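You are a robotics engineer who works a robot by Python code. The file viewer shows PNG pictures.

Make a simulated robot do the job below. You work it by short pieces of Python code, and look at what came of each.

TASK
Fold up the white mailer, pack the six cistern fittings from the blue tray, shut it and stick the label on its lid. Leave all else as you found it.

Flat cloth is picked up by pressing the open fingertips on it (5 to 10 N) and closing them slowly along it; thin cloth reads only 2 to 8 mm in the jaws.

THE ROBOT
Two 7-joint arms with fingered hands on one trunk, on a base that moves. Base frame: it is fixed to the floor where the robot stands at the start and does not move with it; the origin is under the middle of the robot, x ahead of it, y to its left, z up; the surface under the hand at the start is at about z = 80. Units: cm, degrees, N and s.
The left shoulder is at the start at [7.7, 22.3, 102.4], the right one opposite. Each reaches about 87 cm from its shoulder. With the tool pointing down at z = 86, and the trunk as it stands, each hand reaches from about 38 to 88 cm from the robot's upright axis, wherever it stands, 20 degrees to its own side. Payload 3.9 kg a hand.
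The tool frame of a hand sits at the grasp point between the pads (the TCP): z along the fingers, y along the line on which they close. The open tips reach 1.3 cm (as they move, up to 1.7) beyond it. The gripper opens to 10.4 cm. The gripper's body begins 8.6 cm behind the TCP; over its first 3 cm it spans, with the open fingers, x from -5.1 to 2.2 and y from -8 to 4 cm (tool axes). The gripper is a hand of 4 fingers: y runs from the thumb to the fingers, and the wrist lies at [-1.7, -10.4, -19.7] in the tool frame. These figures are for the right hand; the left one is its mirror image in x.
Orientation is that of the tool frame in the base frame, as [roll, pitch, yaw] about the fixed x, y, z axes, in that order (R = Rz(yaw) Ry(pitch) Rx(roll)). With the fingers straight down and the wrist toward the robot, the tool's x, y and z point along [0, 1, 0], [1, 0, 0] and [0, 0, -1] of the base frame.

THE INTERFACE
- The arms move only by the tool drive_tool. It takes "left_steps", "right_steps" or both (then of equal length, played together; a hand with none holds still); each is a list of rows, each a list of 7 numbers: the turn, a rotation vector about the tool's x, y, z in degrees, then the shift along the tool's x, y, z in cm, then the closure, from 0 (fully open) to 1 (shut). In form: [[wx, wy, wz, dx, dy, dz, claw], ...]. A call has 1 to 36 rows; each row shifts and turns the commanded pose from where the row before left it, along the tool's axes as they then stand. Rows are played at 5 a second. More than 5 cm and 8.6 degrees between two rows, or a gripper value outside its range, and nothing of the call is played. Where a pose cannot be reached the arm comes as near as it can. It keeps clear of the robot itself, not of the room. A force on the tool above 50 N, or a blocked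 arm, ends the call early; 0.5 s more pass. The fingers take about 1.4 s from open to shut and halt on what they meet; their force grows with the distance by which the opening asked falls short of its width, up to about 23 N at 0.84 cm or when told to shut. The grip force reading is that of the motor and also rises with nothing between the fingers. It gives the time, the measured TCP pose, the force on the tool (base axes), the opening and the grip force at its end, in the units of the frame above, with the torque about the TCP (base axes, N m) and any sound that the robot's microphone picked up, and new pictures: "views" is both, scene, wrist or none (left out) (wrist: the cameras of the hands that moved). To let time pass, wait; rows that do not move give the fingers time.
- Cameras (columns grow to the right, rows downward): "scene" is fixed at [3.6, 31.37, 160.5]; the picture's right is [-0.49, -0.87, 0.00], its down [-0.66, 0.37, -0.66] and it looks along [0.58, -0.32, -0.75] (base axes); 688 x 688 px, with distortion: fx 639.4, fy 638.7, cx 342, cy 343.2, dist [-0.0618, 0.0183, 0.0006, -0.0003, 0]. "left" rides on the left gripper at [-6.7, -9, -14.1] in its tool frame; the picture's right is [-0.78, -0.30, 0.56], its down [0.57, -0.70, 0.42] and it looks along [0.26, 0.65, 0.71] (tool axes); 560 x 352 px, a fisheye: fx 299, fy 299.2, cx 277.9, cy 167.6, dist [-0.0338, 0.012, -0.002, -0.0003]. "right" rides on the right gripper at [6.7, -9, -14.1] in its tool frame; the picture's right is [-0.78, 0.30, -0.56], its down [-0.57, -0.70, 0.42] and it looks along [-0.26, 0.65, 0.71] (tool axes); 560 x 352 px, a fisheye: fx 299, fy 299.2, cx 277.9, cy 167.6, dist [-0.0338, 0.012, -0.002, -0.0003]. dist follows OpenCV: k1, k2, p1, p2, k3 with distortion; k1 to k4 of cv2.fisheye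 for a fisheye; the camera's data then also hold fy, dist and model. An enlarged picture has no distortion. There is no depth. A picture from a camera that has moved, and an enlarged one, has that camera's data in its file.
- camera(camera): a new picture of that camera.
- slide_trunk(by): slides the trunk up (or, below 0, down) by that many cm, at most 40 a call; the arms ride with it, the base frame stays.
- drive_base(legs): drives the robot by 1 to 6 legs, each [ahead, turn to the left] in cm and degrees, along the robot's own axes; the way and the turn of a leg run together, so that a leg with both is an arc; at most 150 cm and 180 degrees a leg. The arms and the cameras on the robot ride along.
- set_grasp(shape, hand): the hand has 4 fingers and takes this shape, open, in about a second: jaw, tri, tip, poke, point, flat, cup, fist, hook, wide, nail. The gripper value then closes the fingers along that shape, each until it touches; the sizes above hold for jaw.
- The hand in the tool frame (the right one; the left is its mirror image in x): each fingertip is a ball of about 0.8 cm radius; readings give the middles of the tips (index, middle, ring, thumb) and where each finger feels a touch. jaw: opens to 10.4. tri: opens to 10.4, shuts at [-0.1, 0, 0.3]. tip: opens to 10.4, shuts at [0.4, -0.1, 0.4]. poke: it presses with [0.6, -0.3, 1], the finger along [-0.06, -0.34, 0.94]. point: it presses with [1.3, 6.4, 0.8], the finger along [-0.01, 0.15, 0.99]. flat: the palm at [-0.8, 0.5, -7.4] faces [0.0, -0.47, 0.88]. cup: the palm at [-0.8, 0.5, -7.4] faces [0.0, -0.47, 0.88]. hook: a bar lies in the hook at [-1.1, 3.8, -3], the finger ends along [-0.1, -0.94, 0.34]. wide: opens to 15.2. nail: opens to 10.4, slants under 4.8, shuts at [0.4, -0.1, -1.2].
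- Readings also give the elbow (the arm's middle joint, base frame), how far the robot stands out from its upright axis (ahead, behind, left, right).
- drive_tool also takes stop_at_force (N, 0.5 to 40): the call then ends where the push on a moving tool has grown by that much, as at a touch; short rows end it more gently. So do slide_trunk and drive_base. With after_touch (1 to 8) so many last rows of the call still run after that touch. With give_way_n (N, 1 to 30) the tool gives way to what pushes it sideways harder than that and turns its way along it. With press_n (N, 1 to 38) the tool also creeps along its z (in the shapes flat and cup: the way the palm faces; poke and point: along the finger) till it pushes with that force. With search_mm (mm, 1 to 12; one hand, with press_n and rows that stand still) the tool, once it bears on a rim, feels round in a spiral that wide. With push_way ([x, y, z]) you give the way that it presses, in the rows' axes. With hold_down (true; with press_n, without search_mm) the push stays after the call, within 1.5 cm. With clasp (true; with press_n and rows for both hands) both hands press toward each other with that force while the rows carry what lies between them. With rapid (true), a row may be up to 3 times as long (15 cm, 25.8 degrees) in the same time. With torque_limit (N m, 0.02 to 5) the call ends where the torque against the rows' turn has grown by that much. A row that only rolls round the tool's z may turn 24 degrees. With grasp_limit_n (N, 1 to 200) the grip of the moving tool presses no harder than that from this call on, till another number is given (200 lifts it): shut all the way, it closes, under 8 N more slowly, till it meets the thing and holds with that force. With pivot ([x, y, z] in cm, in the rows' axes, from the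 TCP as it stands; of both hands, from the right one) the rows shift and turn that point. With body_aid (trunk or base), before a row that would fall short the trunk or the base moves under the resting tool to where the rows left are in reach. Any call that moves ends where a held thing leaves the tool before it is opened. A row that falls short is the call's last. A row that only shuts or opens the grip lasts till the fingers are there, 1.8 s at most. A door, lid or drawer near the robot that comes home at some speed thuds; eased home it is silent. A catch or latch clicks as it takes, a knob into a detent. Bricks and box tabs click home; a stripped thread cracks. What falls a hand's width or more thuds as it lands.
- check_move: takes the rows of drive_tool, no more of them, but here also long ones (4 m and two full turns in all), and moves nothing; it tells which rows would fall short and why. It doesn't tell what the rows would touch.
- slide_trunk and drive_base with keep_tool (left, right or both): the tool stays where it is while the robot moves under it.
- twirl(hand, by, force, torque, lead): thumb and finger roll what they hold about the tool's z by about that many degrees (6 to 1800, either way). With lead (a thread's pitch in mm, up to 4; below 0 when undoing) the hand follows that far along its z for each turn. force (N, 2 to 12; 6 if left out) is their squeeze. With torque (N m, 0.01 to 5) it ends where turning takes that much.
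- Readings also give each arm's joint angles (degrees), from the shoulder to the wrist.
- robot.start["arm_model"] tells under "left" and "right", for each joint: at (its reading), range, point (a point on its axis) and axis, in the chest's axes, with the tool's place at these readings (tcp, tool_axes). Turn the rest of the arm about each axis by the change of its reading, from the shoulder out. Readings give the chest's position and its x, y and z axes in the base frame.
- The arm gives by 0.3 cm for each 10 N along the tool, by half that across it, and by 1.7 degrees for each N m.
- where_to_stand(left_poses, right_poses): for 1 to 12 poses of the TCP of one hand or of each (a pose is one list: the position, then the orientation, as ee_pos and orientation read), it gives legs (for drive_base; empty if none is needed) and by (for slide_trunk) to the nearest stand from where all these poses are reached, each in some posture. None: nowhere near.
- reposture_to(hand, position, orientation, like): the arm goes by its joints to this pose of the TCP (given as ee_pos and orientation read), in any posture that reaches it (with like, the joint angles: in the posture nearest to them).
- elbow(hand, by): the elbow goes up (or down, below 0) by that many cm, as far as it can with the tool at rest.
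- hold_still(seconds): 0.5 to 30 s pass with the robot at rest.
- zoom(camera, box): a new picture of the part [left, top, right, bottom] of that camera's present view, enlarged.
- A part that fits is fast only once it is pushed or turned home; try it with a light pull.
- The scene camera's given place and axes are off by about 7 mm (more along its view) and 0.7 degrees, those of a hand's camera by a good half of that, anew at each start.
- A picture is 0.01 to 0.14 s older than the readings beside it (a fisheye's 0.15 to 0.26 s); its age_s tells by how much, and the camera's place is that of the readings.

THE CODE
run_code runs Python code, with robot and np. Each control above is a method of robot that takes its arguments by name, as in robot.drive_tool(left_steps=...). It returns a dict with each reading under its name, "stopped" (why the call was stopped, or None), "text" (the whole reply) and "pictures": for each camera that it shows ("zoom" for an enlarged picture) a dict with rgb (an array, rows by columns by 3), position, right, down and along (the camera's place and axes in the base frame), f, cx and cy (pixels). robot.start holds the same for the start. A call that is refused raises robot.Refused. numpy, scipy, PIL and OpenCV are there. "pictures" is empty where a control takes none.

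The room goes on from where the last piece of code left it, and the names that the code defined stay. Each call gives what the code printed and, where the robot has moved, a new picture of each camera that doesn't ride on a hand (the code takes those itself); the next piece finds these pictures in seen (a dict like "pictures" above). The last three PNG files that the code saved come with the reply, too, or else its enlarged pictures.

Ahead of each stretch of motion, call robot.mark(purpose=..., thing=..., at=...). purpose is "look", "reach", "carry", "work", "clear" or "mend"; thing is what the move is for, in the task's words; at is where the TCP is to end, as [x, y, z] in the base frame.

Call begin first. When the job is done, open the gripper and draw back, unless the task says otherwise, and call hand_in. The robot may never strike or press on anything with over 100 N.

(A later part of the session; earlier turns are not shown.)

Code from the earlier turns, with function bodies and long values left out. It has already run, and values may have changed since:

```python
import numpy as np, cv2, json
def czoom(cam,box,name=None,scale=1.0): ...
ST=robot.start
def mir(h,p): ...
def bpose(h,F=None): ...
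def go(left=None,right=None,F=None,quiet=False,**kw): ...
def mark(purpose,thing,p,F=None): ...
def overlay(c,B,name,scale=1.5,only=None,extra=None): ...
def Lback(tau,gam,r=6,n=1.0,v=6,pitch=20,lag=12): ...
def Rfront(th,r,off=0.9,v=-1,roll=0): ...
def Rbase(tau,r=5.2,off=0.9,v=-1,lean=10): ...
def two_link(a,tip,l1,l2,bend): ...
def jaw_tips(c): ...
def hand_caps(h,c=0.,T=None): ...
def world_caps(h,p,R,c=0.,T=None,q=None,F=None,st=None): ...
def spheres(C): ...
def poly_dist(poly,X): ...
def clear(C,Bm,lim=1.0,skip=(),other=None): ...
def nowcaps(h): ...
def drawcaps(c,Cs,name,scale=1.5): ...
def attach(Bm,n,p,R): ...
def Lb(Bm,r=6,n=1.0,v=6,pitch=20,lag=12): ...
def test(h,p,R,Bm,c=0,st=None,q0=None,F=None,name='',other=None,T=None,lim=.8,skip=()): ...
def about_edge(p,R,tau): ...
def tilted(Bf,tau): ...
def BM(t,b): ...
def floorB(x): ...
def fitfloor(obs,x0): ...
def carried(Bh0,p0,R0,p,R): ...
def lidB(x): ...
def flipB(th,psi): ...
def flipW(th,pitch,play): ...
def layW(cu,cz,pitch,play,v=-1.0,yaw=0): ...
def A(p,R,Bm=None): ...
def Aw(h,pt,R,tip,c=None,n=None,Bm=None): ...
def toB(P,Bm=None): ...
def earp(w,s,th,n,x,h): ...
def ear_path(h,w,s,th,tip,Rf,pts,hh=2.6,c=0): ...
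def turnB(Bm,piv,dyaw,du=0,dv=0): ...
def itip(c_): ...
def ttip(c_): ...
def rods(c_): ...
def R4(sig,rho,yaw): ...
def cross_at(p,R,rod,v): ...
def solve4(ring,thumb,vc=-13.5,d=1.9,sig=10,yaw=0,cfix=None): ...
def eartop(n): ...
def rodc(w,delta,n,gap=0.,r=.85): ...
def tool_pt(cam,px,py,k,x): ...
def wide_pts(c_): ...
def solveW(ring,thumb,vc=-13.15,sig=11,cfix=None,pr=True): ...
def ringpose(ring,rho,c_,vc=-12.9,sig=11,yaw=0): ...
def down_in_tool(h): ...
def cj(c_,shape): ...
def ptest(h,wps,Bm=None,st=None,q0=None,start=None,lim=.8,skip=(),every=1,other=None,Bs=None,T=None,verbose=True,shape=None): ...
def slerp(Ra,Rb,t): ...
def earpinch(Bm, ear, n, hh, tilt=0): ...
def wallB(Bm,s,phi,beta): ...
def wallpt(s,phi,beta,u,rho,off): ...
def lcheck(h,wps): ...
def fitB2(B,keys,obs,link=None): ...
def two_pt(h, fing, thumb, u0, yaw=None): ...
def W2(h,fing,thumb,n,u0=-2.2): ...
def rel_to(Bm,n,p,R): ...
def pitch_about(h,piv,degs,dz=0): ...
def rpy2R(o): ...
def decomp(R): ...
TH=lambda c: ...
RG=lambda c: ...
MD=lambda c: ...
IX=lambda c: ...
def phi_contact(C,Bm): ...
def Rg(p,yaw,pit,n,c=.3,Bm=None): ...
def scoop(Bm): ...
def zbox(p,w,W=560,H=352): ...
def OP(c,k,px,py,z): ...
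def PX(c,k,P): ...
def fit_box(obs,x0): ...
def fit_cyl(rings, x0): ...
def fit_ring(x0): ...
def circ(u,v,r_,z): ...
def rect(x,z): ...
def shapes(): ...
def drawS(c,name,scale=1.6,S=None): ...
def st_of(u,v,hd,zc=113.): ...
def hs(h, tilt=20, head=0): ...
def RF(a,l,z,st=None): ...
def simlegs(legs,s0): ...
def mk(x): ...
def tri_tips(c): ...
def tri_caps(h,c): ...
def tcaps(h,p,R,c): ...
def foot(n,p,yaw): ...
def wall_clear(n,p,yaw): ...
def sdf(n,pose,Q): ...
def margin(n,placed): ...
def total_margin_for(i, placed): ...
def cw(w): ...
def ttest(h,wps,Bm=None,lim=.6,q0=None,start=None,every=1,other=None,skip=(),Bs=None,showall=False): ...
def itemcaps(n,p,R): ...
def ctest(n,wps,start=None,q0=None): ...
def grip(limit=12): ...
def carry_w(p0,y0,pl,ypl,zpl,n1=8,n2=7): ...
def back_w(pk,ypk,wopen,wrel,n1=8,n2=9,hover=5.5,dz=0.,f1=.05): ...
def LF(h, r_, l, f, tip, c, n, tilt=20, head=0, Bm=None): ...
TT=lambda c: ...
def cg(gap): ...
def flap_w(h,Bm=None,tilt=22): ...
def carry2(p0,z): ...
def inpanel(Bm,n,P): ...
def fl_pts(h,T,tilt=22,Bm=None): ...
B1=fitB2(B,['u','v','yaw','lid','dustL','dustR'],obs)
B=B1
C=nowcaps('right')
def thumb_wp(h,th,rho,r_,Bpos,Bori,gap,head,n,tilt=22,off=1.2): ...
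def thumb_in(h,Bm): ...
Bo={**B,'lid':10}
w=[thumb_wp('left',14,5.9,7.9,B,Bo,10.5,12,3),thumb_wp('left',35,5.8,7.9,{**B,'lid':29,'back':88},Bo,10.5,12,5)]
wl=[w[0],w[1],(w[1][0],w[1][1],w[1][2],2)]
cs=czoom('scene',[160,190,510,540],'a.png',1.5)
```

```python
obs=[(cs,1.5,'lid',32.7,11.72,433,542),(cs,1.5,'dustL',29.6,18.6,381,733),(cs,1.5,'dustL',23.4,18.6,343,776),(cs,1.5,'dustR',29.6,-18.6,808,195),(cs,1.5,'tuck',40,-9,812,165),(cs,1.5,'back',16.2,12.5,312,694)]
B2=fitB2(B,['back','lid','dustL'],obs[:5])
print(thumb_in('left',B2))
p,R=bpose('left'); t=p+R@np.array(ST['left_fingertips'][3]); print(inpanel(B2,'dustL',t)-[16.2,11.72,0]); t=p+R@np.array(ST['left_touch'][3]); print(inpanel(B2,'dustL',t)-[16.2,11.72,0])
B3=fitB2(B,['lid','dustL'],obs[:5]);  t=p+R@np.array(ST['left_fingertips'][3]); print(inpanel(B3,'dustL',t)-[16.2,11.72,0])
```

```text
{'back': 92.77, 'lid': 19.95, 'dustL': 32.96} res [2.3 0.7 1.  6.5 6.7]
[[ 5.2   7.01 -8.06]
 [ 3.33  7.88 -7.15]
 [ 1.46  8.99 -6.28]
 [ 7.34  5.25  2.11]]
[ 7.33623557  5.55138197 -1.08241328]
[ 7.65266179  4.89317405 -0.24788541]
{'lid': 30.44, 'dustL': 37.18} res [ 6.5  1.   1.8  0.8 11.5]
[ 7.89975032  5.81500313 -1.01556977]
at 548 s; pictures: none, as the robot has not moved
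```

```python
Bo={**B,'lid':14}
w=[thumb_wp('left',48,5.8,7.8,{**B,'lid':27,'back':88},Bo,10.5,10,2),
   thumb_wp('left',62,5.8,7.8,{**B,'lid':25.5,'back':87.5},Bo,10.5,8,2),
   thumb_wp('left',76,5.8,7.9,{**B,'lid':23.5,'back':87},Bo,10.5,5,2)]
Bs=[{**B,'lid':l,'back':b,'dustL':d} for l,b,d in [(27.5,88,41),(27,88,48),(26,88,55),(25.5,87.5,62),(24.5,87,69),(23.5,87,76)]]
ttest('left',w,lim=1.0,showall=True,Bs=lambda i:Bs[i],other=nowcaps('right'))
```

```text
0 [ 5.7 17.  94.4] [ 46  86 -73 107  58  19  94]  | thT/dustL:0.2
1 [ 5.3 16.4 94.4] [ 44  86 -72 107  57  21  93]  | thT/dustL:0.3
2 [ 5.1 15.8 94.3] [ 44  86 -72 107  55  21  94]  | thT/dustL:0.3
3 [ 4.9 15.2 94.2] [ 45  86 -73 107  54  21  95]  | thT/dustL:0.3
4 [ 4.8 14.4 94.2] [ 46  85 -74 107  51  22  96]  | thT/dustL:0.2
5 [ 4.8 13.6 94.3] [ 47  85 -76 107  49  22  98]  | thT/dustL:0.3
rows 6 end q [ 47  85 -76 107  49  22  98] max dq 3
at 548 s; pictures: none, as the robot has not moved
```

```python
mark('work','left dust flap of the white mailer',w[-1][0])
r=go(left=w+[(*w[-1][:3],2)])
cs=czoom('scene',[160,190,510,540],'a.png',1.5)
overlay(cs,Bs[-1],'b.png',1.5,only=['back','lid','tuck','dustL','dustR','sideL'])
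```

```text
t 549.8 stopped: None
  left jaw tcp [ 4.7  13.7  94.39] F [0.6 1.3 2.5] w 8.82 gf 0.0 q [ 50  85 -79 107  49  24  99]
  right tri tcp [ 2.52  0.44 83.65] F [-2.8 -1.5 10.2] w 6.39 gf 16.1 q [ 75  27 -86 101  40 -87 109]
  * left_mean force [0.2, 2.15, 0.96]
  * left_touch [None, None, None, [-0.3, -6.8, 0.75]]
  * right_mean force [-2.87, -2.72, 10.39]
  * right_still pressing with 12
  * right_touch [[0.97, 3.2, 0.41], [-1.04, 3.3, 0.42], None, [0.05, -3.82, 0.27]]
  * left joints allow a turn about the tool's z of [110.0, -50.0]
at 550 s; pictures: scene, a.png, b.png
```

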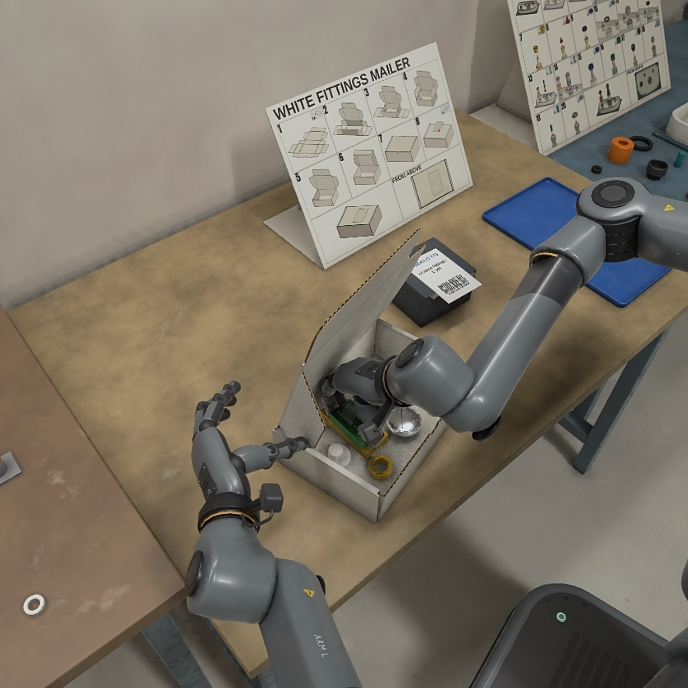

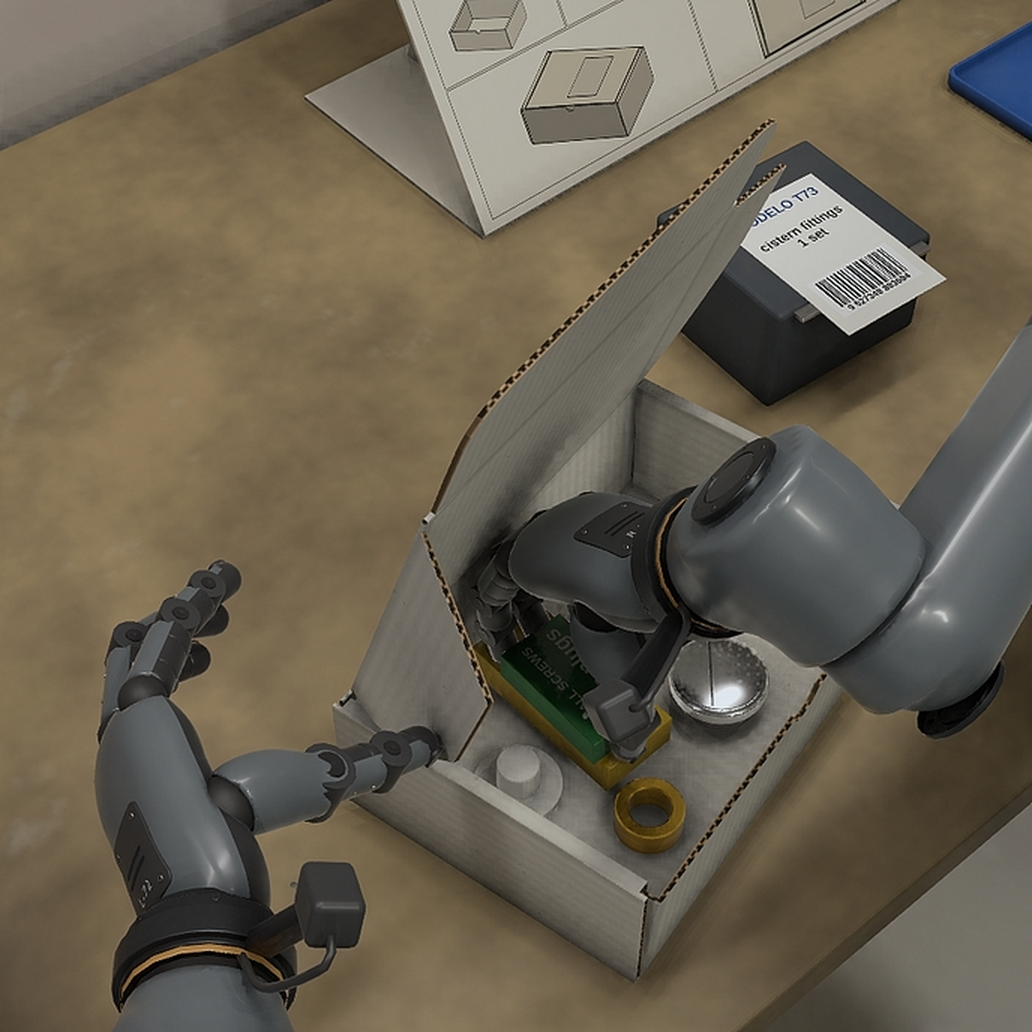

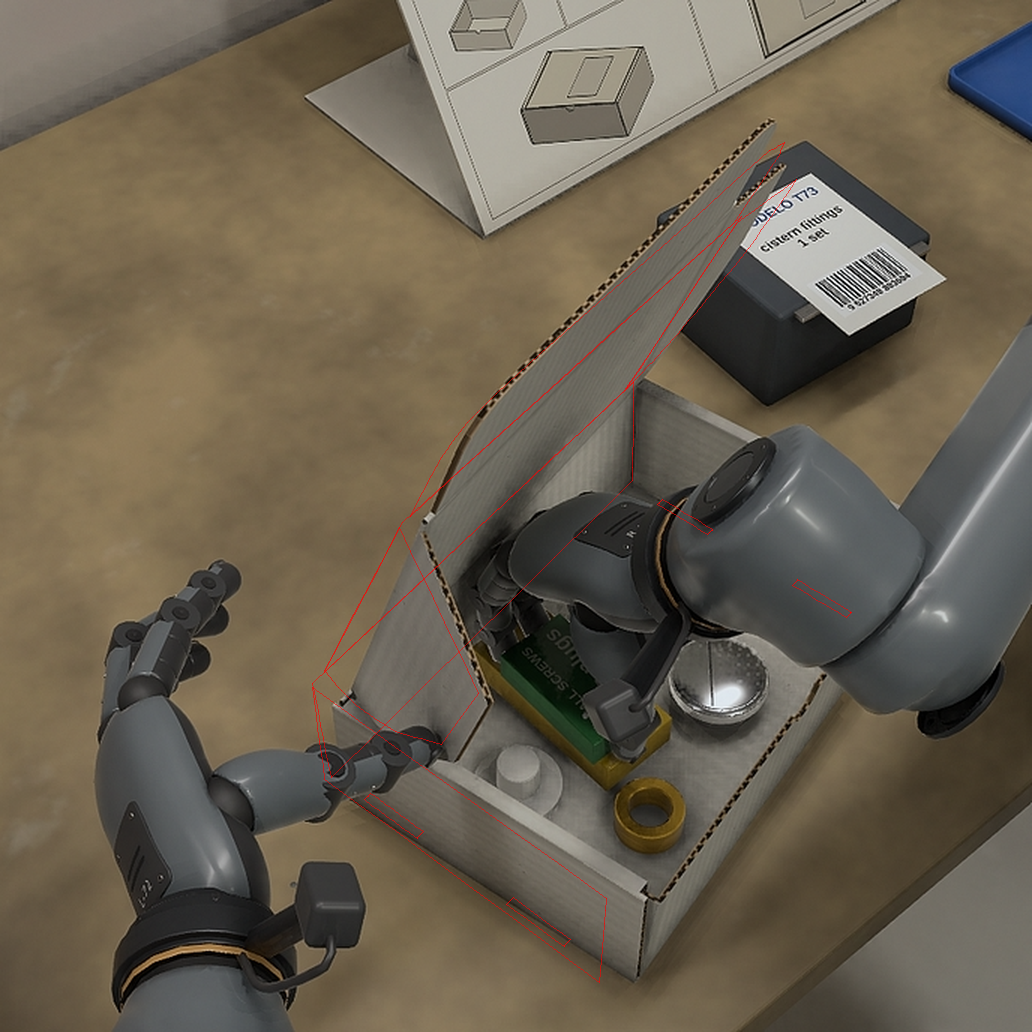

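```python
obs=[(cs,1.5,'lid',32.7,11.72,428,518),(cs,1.5,'dustL',29.6,18.6,491,700),(cs,1.5,'dustL',23.4,18.6,459,760),(cs,1.5,'dustR',29.6,-18.6,784,166),(cs,1.5,'tuck',40,-9,770,121),(cs,1.5,'sideL',-8.55,12.8,637,979),(cs,1.5,'front',-16.28,12.5,652,899),(cs,1.5,'lid',16.4,11.72,348,700)]
B2=fitB2(B,['u','v','yaw','back','lid','dustL'],obs)
print(thumb_in('left',B2))
p,R=bpose('left'); t=p+R@np.array(ST['left_fingertips'][3]); print(inpanel(B2,'dustL',t)-[16.2,11.72,0])
overlay(cs,B2,'b.png',1.5,only=['back','lid','tuck','dustL','dustR','sideL','front','base'])
print(clear(nowcaps('right'),B2,2.5,skip=('base',)))
```

```text
{'u': 1.46, 'v': -2.85, 'yaw': 14.97, 'back': 92.77, 'lid': 14.19, 'dustL': 66.77} res [2.6 1.  0.3 1.8 5.9 2.4 3.1 6.4]
[[ 6.63  2.68 -6.64]
 [ 4.59  3.55 -6.23]
 [ 2.54  4.65 -5.91]
 [ 7.06  3.26  4.69]]
[ 7.05633131  5.59734023 -1.14737618]
idx1/lid:0.1 idx2/lid:0.2 mid1/lid:0.4 idx1/back:0.4 mid2/lid:0.5 idx2/back:0.5 mid1/back:0.7 mid2/back:0.8 idxT/back:1.1 ring1/lid:1.1 ring2/lid:1.2 palm/lid:1.3 midT/back:1.5 ring1/back:1.6 ring2/back:1.7 idxT/lid:1.9 midT/lid:2.2 idxT/table:2.4 midT/table:2.5 thT/table:2.5
at 550 s; pictures: b.png
```

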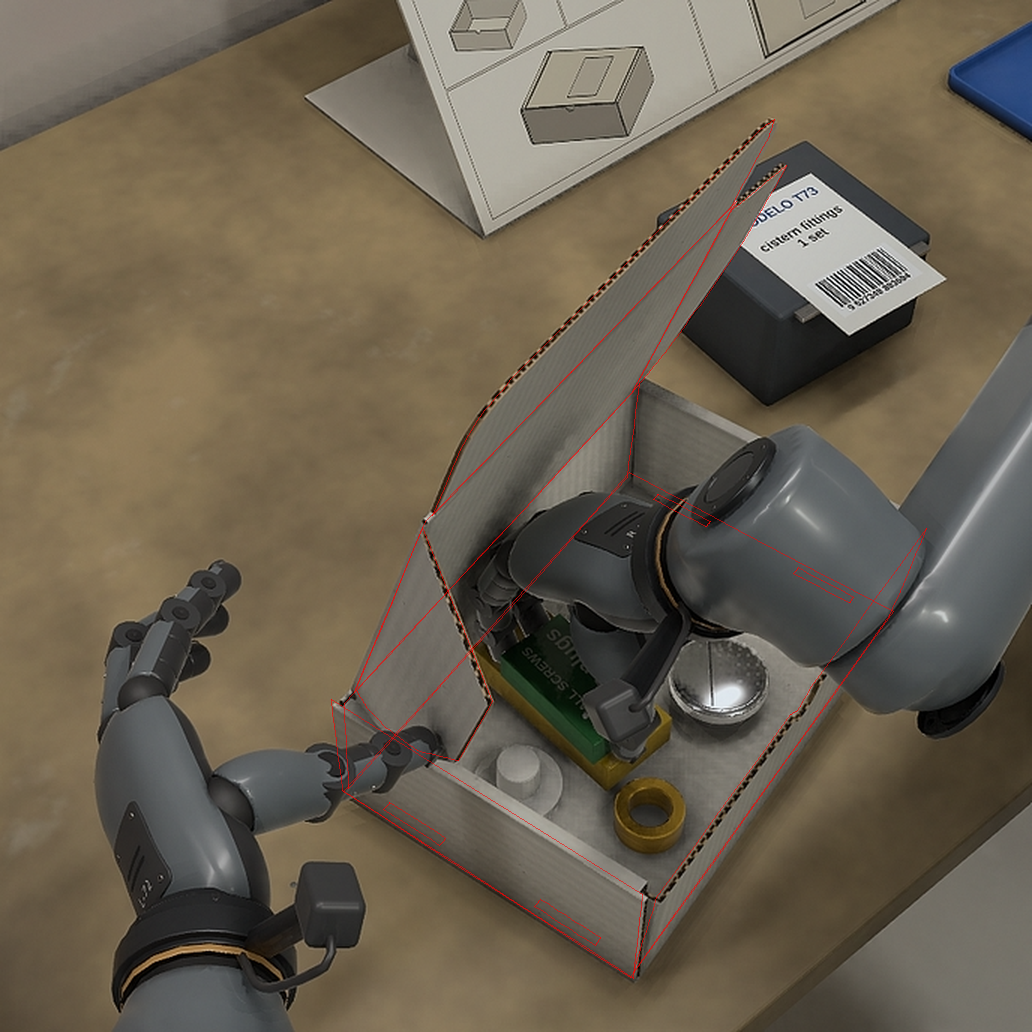

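```python
B=B2
Cr=nowcaps('right')
sk=('base','efL','ebL','efR','ebR','inL','inR','front','table','back','lid','sideL')
for bk,ld in [(92,13),(87,15),(85,12),(85,5)]:
    for th in [100,120,135,150,165]:
        print(bk,ld,th,clear(Cr,{**B,'back':bk,'lid':ld,'dustL':th},2.5,skip=sk))
S,N=spheres(Cr)
for n in sorted(set(N)):
    X=np.array([inpanel(B,'lid',s[:3]) for s,m in zip(S,N) if m==n]); rr=[s[3] for s,m in zip(S,N) if m==n][0]
    print(n,np.round([X[0,0]-16.2,X[0,1]-11.72,X[0,2]],1),np.round([X[-1,0]-16.2,X[-1,1]-11.72,X[-1,2]],1),rr)
```

```text
92 13 100 cam/dustL:2.1
92 13 120 
92 13 135 palm/dustL:1.7
92 13 150 palm/dustL:0.9 idx1/dustL:1.9
92 13 165 palm/dustL:1.0 idx1/dustL:1.4
87 15 100 
87 15 120 
87 15 135 palm/dustL:1.8
87 15 150 palm/dustL:1.2 idx1/dustL:1.8
87 15 165 palm/dustL:1.6 idx1/dustL:1.8
85 12 100 
85 12 120 
85 12 135 palm/dustL:2.1
85 12 150 palm/dustL:1.7 idx1/dustL:2.1
85 12 165 palm/dustL:2.3 idx1/dustL:2.4
85 5 100 
85 5 120 
85 5 135 
85 5 150 palm/dustL:2.3
85 5 165 
brk [14.  -6.2  9.1] [14.2  0.1 10. ] 0.9
cam [14.   0.1 10.1] [14.6  0.4 10.4] 1.9
flange [14.1 -8.9  9.7] [19.6 -8.  11.6] 3.5
fore [17.7 -8.7 17.5] [ 22.7 -31.3  16.3] 3.6
idx1 [ 5.3 -8.3  2.3] [ 0.9 -8.9  1.3] 1.1
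idx2 [ 0.9 -8.9  1.3] [-1.6 -8.8  2.5] 1.0
idxT [-1.4 -8.8  2.4] [-3.8 -8.7  3.5] 0.82
mid1 [  5.3 -10.6   2.7] [  1.  -11.2   1.6] 1.1
mid2 [  1.  -11.2   1.6] [ -1.5 -11.    2.9] 1.0
midT [ -1.3 -11.    2.8] [ -3.6 -10.8   4. ] 0.82
palm [ 5.8 -8.3  2.8] [ 10.8 -10.5   8.2] 1.5
ring1 [  5.8 -12.8   3.4] [  1.5 -13.3   2.3] 1.1
ring2 [  1.5 -13.3   2.3] [  3.  -12.4   4.6] 1.0
ringT [  2.9 -12.5   4.4] [  4.3 -11.7   6.4] 0.82
th1 [ 8.1 -8.2  6.8] [ 4.3 -7.7  9.9] 1.45
th2 [ 4.3 -7.7  9.9] [ 1.  -7.7 10.6] 1.05
thT [ 1.5 -7.7 10.5] [-1.3 -7.7 11.2] 0.85
wrist [19.7 -8.  11.7] [17.7 -8.7 17.5] 3.6
at 550 s; pictures: none, as the robot has not moved
```

```python
seq=[(82,7.8,10.5,2,92,11.5),(97,8.4,9.5,-1,89,13),(112,9.0,7.8,-3,87.5,13.5),(128,9.6,6.2,-4,86.5,13.5),(145,10.2,5.0,-5,86.5,13.5),(160,10.6,3.9,-6,86.5,13.5),(170,10.8,3.1,-6,86.5,13.5)]
Bo={**B,'back':86.5,'lid':13.5}
w=[thumb_wp('left',th,5.7,r_,{**B,'back':bk,'lid':ld},Bo,g,hd,2,off=1.12) for th,r_,g,hd,bk,ld in seq]
Bs=[];prev=(67,B['back'],B['lid'])
for th,r_,g,hd,bk,ld in seq:
    for s in (.5,1): 
        x=np.array(prev)*(1-s)+np.array([th,bk,ld])*s; Bs.append({**B,'dustL':x[0],'back':x[1],'lid':x[2]})
    prev=(th,bk,ld)
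ttest('left',w,lim=1.0,showall=True,Bs=lambda i:Bs[i],other=Cr)
```

```text
0 [ 4.1 13.  94.8] [ 46  86 -74 110  52  21  95]  | thT/dustL:0.3
1 [ 3.8 12.2 95.2] [ 43  87 -70 113  55  18  91]  | thT/dustL:0.2
2 [ 3.9 11.4 95.5] [ 44  86 -70 113  53  18  93]  | thT/dustL:0.2
3 [ 3.9 10.5 95.8] [ 46  86 -73 112  49  19  96]  | thT/dustL:0.2
4 [ 3.9  9.6 96.1] [ 48  86 -73 113  48  19  98]  | thT/dustL:0.2
5 [ 3.8  8.8 96.4] [ 48  86 -74 113  47  18  98]  | thT/dustL:0.2
6 [ 3.9  8.  96.7] [ 49  85 -74 114  47  17  99]  | thT/dustL:0.2 idxT/lid:0.6 midT/lid:0.6 ringT/lid:0.6 ringT/dustL:0.8 idx2/lid:1.0
7 [ 4.1  7.3 97.1] [ 49  85 -74 114  46  16  99]  | idxT/lid:0.1 midT/lid:0.1 thT/dustL:0.2 ringT/lid:0.2 idx2/lid:0.6 ringT/dustL:0.7 mid2/lid:0.8 ring2/dustL:0.9 ring2/lid:0.9 mid2/dustL:0.9
8 [ 4.4  6.6 97.4] [ 51  84 -74 114  46  16  99]  | idxT/lid:-0.1 midT/lid:-0.0 ringT/lid:0.0 thT/dustL:0.2 idx2/lid:0.6 mid2/lid:0.7 ring2/lid:0.8 ring2/dustL:0.8 ringT/dustL:0.9
9 [ 4.8  6.  97.7] [ 52  83 -75 114  46  15 100]  | idxT/lid:-0.1 midT/lid:-0.1 ringT/lid:0.0 thT/dustL:0.2 idx2/lid:0.6 mid2/lid:0.8 ring2/lid:0.8
10 [ 5.2  5.6 98. ] [ 55  83 -77 113  45  16 101]  | idxT/lid:-0.1 midT/lid:-0.1 ringT/lid:0.1 thT/dustL:0.1 idx2/lid:0.7 mid2/lid:0.9 ring2/lid:1.0
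11 [ 5.5  5.3 98.3] [ 56  82 -79 112  45  16 102]  | idxT/lid:-0.1 midT/lid:0.0 ringT/lid:0.1 thT/dustL:0.2 idx2/lid:0.8 mid2/lid:1.0
12 [ 5.8  5.1 98.4] [ 57  82 -79 112  46  16 102]  | idxT/lid:-0.0 midT/lid:0.1 thT/dustL:0.2 ringT/lid:0.2 idx2/lid:0.9
13 [ 6.1  5.  98.5] [ 58  81 -80 112  46  15 102]  | idxT/lid:0.1 midT/lid:0.1 thT/dustL:0.2 ringT/lid:0.2 th2/dustL:1.0 ringT/dustL:1.0
rows 14 end q [ 58  81 -80 112  46  15 102] max dq 4
at 550 s; pictures: none, as the robot has not moved
```

```python
mark('work','left dust flap of the white mailer',w[-1][0])
r=go(left=w[:3])
cs=czoom('scene',[160,190,510,540],'a.png',1.5)
overlay(cs,Bs[5],'b.png',1.5,only=['back','lid','tuck','dustL','dustR','sideL'])
```

```text
t 551.9 stopped: None
  left jaw tcp [ 3.73  8.67 96.23] F [-1.1  0.8 -0.5] w 6.55 gf 0.1 q [ 50  86 -76 114  50  18  95]
  right tri tcp [ 2.55  0.46 83.64] F [-1.5 -2.2 11.9] w 6.39 gf 16.2 q [ 75  26 -86 100  40 -88 109]
  * left_touch [None, None, None, [-0.17, -4.19, 0.93]]
  * right_still pressing with 12
  * right_touch [[1.06, 3.22, 0.38], [-1.07, 3.23, 0.4], None, [0.01, -3.89, 0.39]]
  * left joints allow a turn about the tool's z of [350.0, -30.0]
at 552 s; pictures: scene, a.png, b.png
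```

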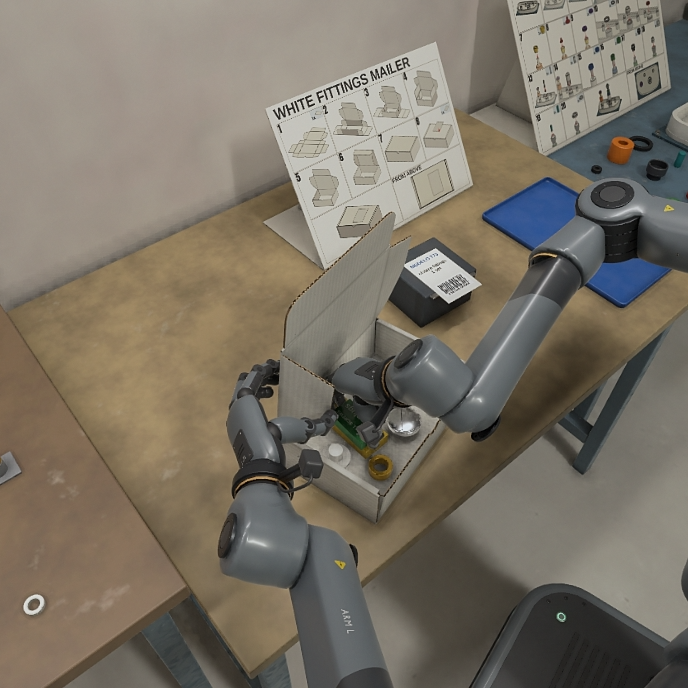

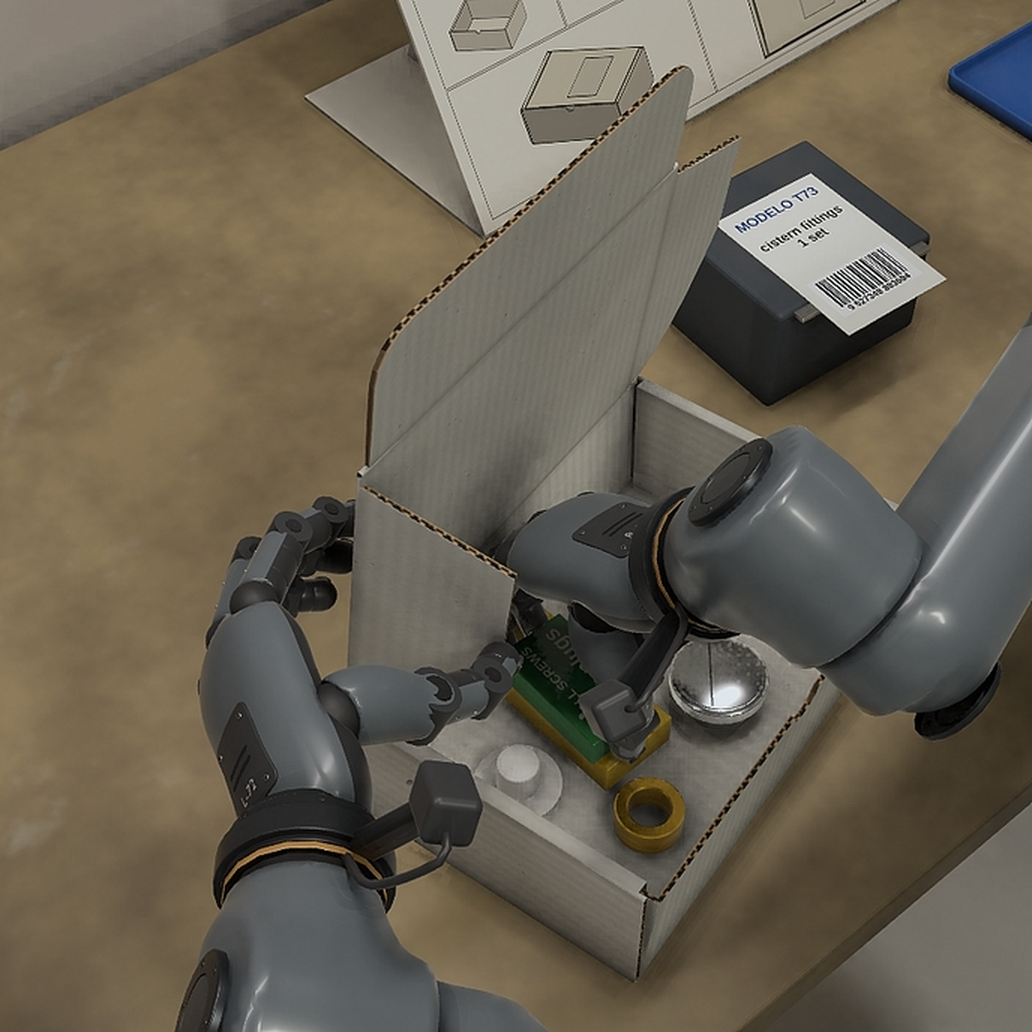

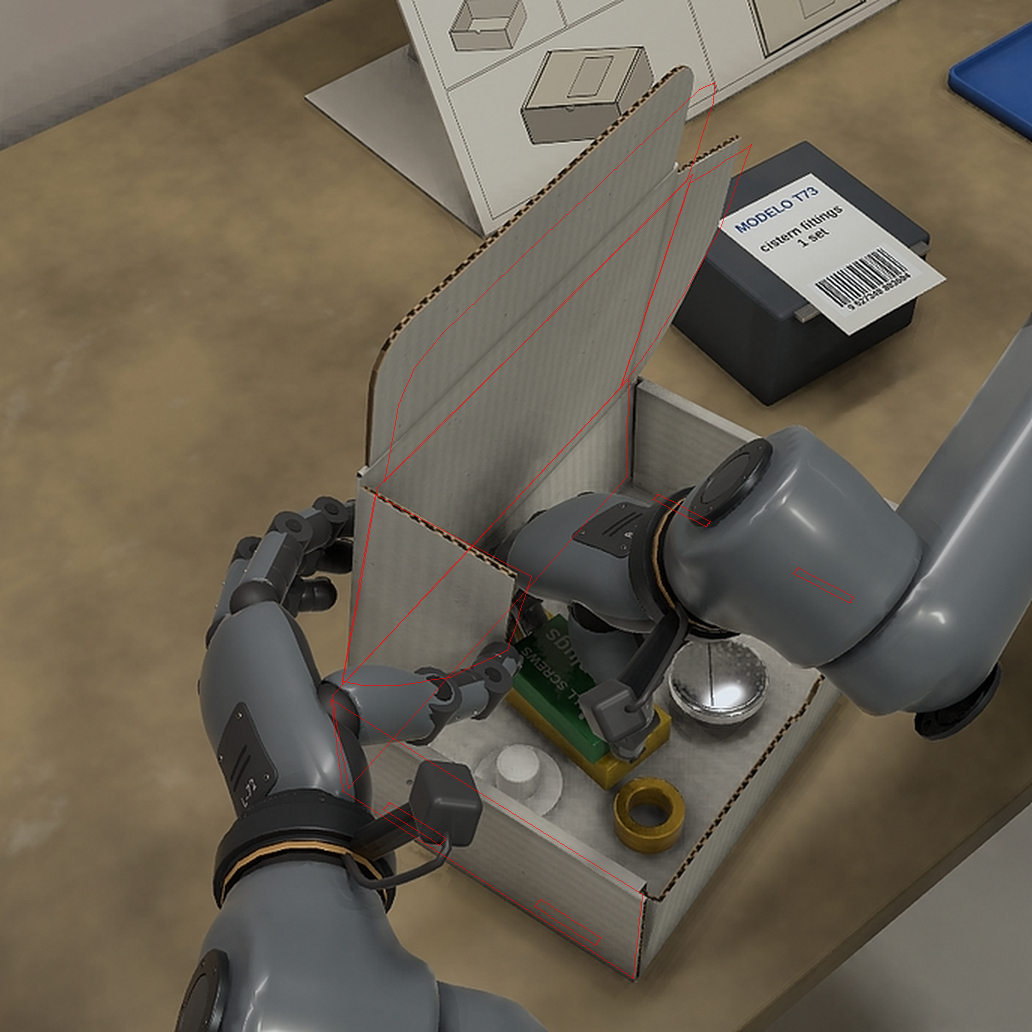

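```python
obs=[(cs,1.5,'lid',32.7,11.72,363,471),(cs,1.5,'dustL',29.6,18.6,516,576),(cs,1.5,'dustR',29.6,-18.6,738,137),(cs,1.5,'lid',32.7,-11.72,677,166)]
for bk in (85,89,92):
    B2=fitB2({**B,'back':bk,'dustL':110},['lid','dustL'],obs)
    p,R=bpose('left'); t=p+R@np.array(ST['left_fingertips'][3]); print(bk,np.round(inpanel(B2,'dustL',t)-[16.2,11.72,0],2)); print(thumb_in('left',B2))
B2=fitB2({**B,'dustL':110},['back','lid','dustL'],obs)
```

```text
{'lid': 14.18, 'dustL': 107.72} res [4.1 1.7 0.8 0.4]
85 [ 8.72  7.02 -1.07]
[[ 9.72 -2.08 -1.29]
 [ 7.77 -1.34 -1.28]
 [ 5.86 -0.16 -1.45]
 [ 8.72 -1.12  7.01]]
{'lid': 8.28, 'dustL': 106.17} res [2.9 0.9 1.5 0.8]
89 [ 8.38  6.81 -0.81]
[[ 9.66 -2.08 -1.5 ]
 [ 7.71 -1.34 -1.56]
 [ 5.81 -0.16 -1.79]
 [ 8.38 -1.12  6.76]]
{'lid': 3.82, 'dustL': 105.11} res [2.3 0.5 2.3 1.4]
92 [ 8.17  6.64 -0.63]
[[ 9.66 -2.08 -1.65]
 [ 7.71 -1.34 -1.77]
 [ 5.82 -0.16 -2.05]
 [ 8.17 -1.12  6.57]]
{'back': 89.59, 'lid': 7.41, 'dustL': 105.95} res [2.8 0.8 1.7 0.9]
at 552 s; pictures: none, as the robot has not moved
```

```python
B=B2
Bo={**B,'back':88,'lid':9}
seq=[(115,8.8,6.5,-3,5.65),(130,9.5,5.9,-4,5.5),(145,10.2,4.8,-5,5.5),(160,10.6,3.8,-6,5.5),(170,10.8,3.0,-6,5.5)]
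w=[thumb_wp('left',th,rho,r_,Bo,Bo,g,hd,2,off=1.12) for th,r_,g,hd,rho in seq]
w[0]=(*w[0][:3],3)
ths=[109,112,115,122,130,137,145,152,160,165,170]
ttest('left',w,lim=.7,showall=True,Bs=lambda i:{**Bo,'dustL':ths[i]},other=Cr)
```

```text
0 [ 3.8  8.6 96.3] [ 50  86 -76 114  49  18  98]  | thT/dustL:-0.1 idxT/lid:0.3 midT/lid:0.4 ringT/lid:0.5 ringT/dustL:0.5 idx2/dustL:0.6 idx2/lid:0.6
1 [ 3.8  8.6 96.3] [ 52  86 -77 113  47  18 101]  | thT/dustL:0.1 idxT/lid:0.1 midT/lid:0.2 ringT/lid:0.3 ringT/dustL:0.3 idx2/lid:0.5 idx2/dustL:0.5 midT/dustL:0.5 idxT/dustL:0.6
2 [ 3.9  8.6 96.4] [ 53  86 -79 113  46  18 103]  | idxT/lid:-0.0 midT/lid:0.0 ringT/lid:0.1 ringT/dustL:0.1 thT/dustL:0.2 idx2/lid:0.4 idx2/dustL:0.5 midT/dustL:0.5 idxT/dustL:0.6 mid2/dustL:0.7 mid2/lid:0.7
3 [ 4.2  8.1 96.8] [ 54  86 -79 113  46  17 103]  | idxT/lid:-0.0 midT/lid:0.0 ringT/lid:0.1 thT/dustL:0.3 ringT/dustL:0.3 idx2/lid:0.5 mid2/dustL:0.6 mid2/lid:0.6 idx2/dustL:0.7 midT/dustL:0.7
4 [ 4.5  7.3 97.2] [ 56  85 -80 113  45  17 104]  | idxT/lid:0.0 midT/lid:0.1 ringT/lid:0.2 thT/dustL:0.2 idx2/lid:0.6
5 [ 4.8  6.8 97.6] [ 57  85 -81 113  45  16 105]  | idxT/lid:-0.1 midT/lid:-0.0 ringT/lid:0.0 thT/dustL:0.1 idx2/lid:0.6
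6 [ 5.   6.3 97.9] [ 59  84 -82 113  45  16 105]  | idxT/lid:-0.2 midT/lid:-0.2 ringT/lid:-0.1 thT/dustL:0.2 idx2/lid:0.6 mid2/lid:0.7
7 [ 5.4  5.8 98.2] [ 61  83 -84 112  44  17 107]  | idxT/lid:-0.2 midT/lid:-0.1 ringT/lid:-0.0 thT/dustL:0.1 idx2/lid:0.7
8 [ 5.8  5.6 98.4] [ 63  83 -85 111  44  17 107]  | idxT/lid:-0.1 midT/lid:-0.0 ringT/lid:0.1 thT/dustL:0.2
9 [ 6.1  5.4 98.5] [ 64  82 -86 111  44  17 107]  | idxT/lid:-0.0 midT/lid:0.0 ringT/lid:0.1 thT/dustL:0.2
10 [ 6.4  5.3 98.7] [ 64  82 -86 111  45  17 107]  | idxT/lid:-0.0 midT/lid:0.1 ringT/lid:0.2 thT/dustL:0.2
rows 11 end q [ 64  82 -86 111  45  17 107] max dq 3
at 552 s; pictures: none, as the robot has not moved
```

```python
w[1]=thumb_wp('left',130,5.45,9.5,Bo,Bo,5.8,-4,2,off=1.12)
r=go(left=w[:2])
cs=czoom('scene',[160,190,510,540],'a.png',1.5)
overlay(cs,{**Bo,'dustL':130},'b.png',1.5,only=['back','lid','tuck','dustL','dustR','sideL'])
print(thumb_in('left',Bo))
```

```text
t 554.2 stopped: None
  left jaw tcp [ 4.5   7.53 97.24] F [ 0.1  2.5 -0.3] w 3.84 gf 0.1 q [ 56  85 -80 113  46  16 104]
  right tri tcp [ 2.58  0.51 83.7 ] F [-1.6 -2.1 10.9] w 6.25 gf 15.7 q [ 75  26 -86 100  40 -88 109]
  * left_touch [[-1.02, 2.22, 0.54], None, None, [-0.16, -1.09, 0.37]]
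  * right_still pressing with 12
  * right_touch [[1.03, 3.18, 0.3], [-1.09, 3.27, 0.45], None, [-0.04, -3.73, 0.33]]
  * left joints allow a turn about the tool's z of [140.0, -40.0]
[[10.36 -3.42 -0.96]
 [ 8.48 -2.53 -1.02]
 [ 6.66 -1.59 -1.36]
 [ 9.7  -2.33  3.47]]
at 554 s; pictures: scene, a.png, b.png
```

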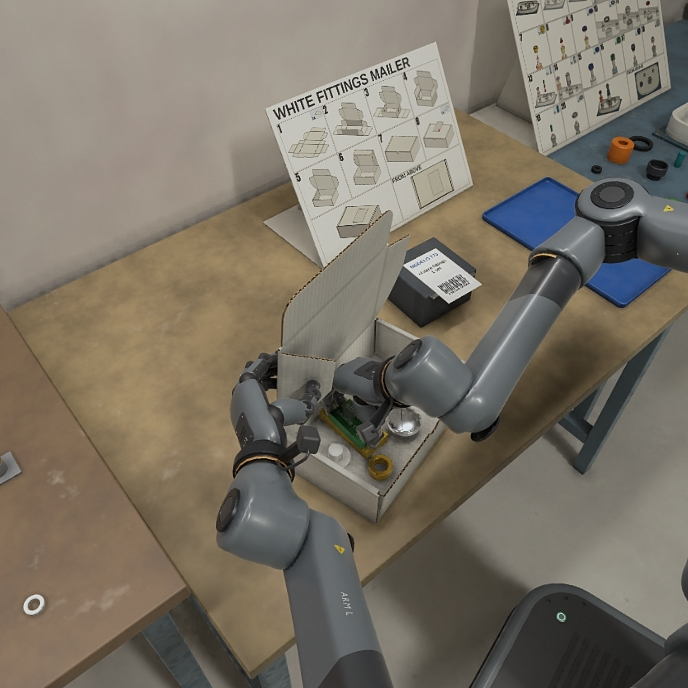

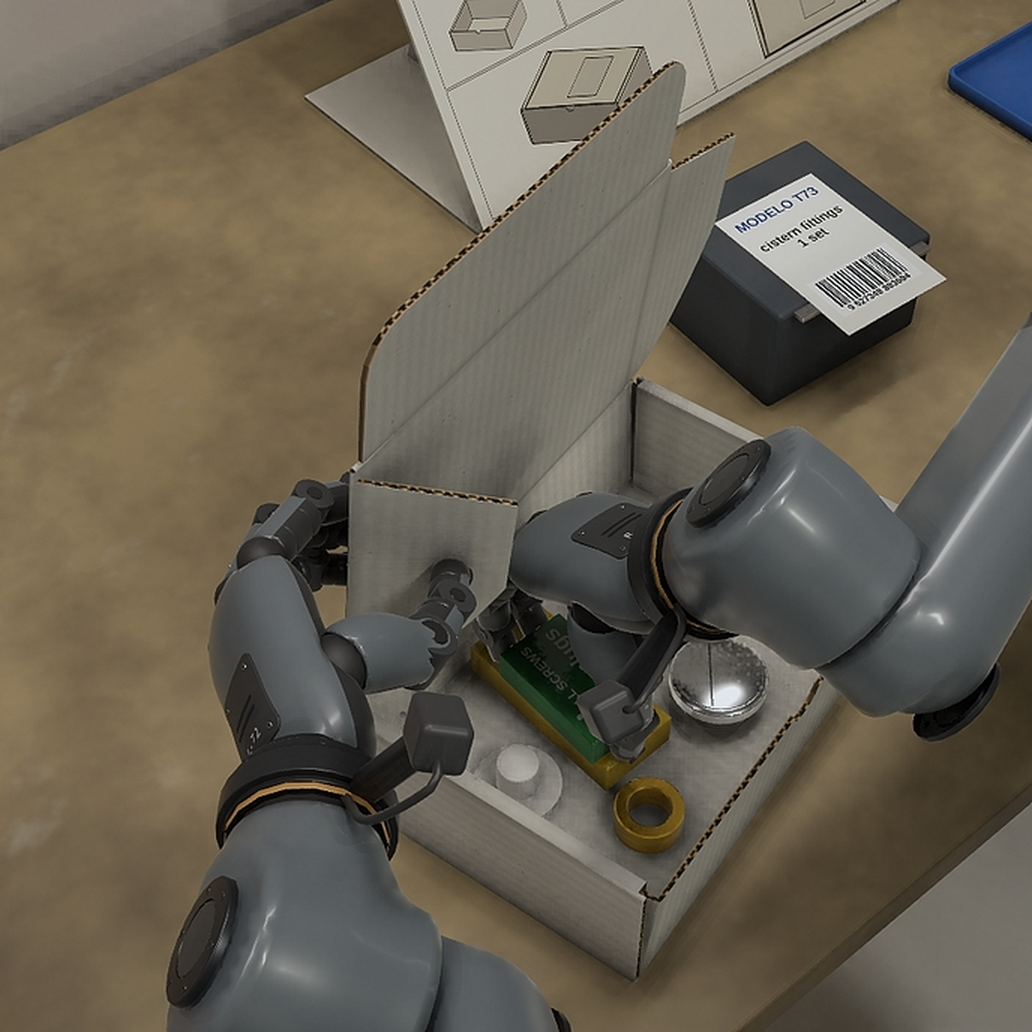

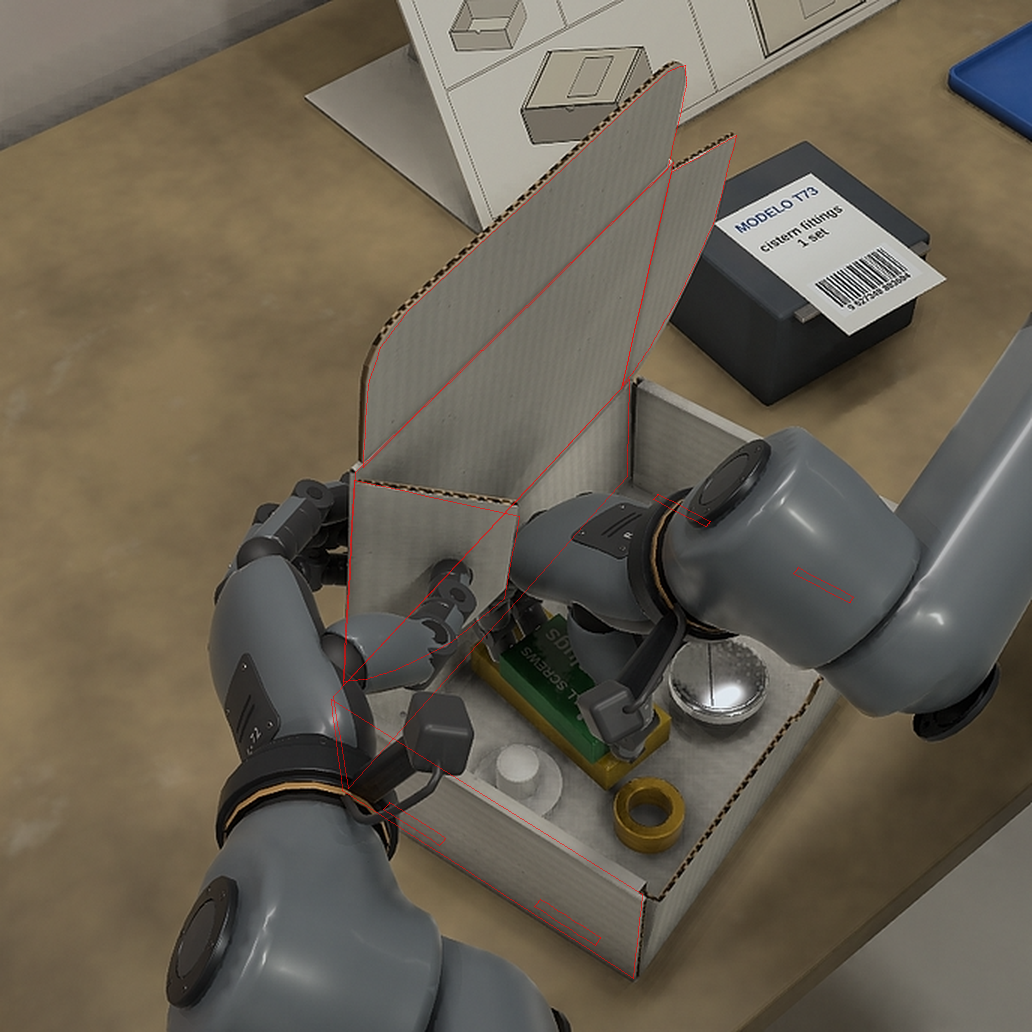

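```python
print(ST['left_fingertips'])
w2=[thumb_wp('left',152,5.1,10.3,Bo,Bo,4.2,-5,2,off=1.12),thumb_wp('left',170,5.3,10.8,Bo,Bo,2.9,-6,3,off=1.05)]
w2.append((*w2[-1][:3],2))
mark('work','left dust flap of the white mailer',w2[-1][0])
r=go(left=w2)
cs=czoom('scene',[160,190,510,540],'a.png',1.5)
overlay(cs,{**Bo,'dustL':168},'b.png',1.5,only=['back','lid','tuck','dustL','dustR','sideL'])
print(thumb_in('left',Bo),ST['left_fingertips'])
```

```text
[[-0.96, 2.93, 0.41], [1.12, 2.93, 0.3], [3.17, 3.22, 0.1], [-0.03, -1.56, -0.07]]
t 556.9 stopped: None
  left jaw tcp [ 6.25  5.16 98.77] F [ 0.2 -1.5  1. ] w 1.71 gf 6.4 q [ 62  82 -84 111  43  17 108]
  right tri tcp [ 2.6   0.49 83.67] F [-1.7 -0.4 10. ] w 6.1 gf 16.5 q [ 75  26 -86 100  40 -88 109]
  * left_mean force [0.48, -0.39, -0.54]
  * left_touch [[-0.8, 0.78, 0.29], None, None, [0.09, -0.3, 0.14]]
  * right_mean force [-1.48, -1.53, 10.7]
  * right_still pressing with 12
  * right_touch [[1.01, 3.2, 0.3], [-1.14, 3.32, 0.36], None, [0.02, -3.77, 0.28]]
  * left joints allow a turn about the tool's z of [130.0, -40.0]
[[11.66 -5.98 -0.74]
 [ 9.96 -5.24 -0.85]
 [ 8.17 -4.24 -0.75]
 [10.89 -5.14  1.67]] [[-0.8, 1.48, 0.33], [1.06, 1.5, 0.27], [3.08, 1.28, 0.02], [0.11, -1.01, 0.07]]
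at 557 s; pictures: scene, a.png, b.png
```

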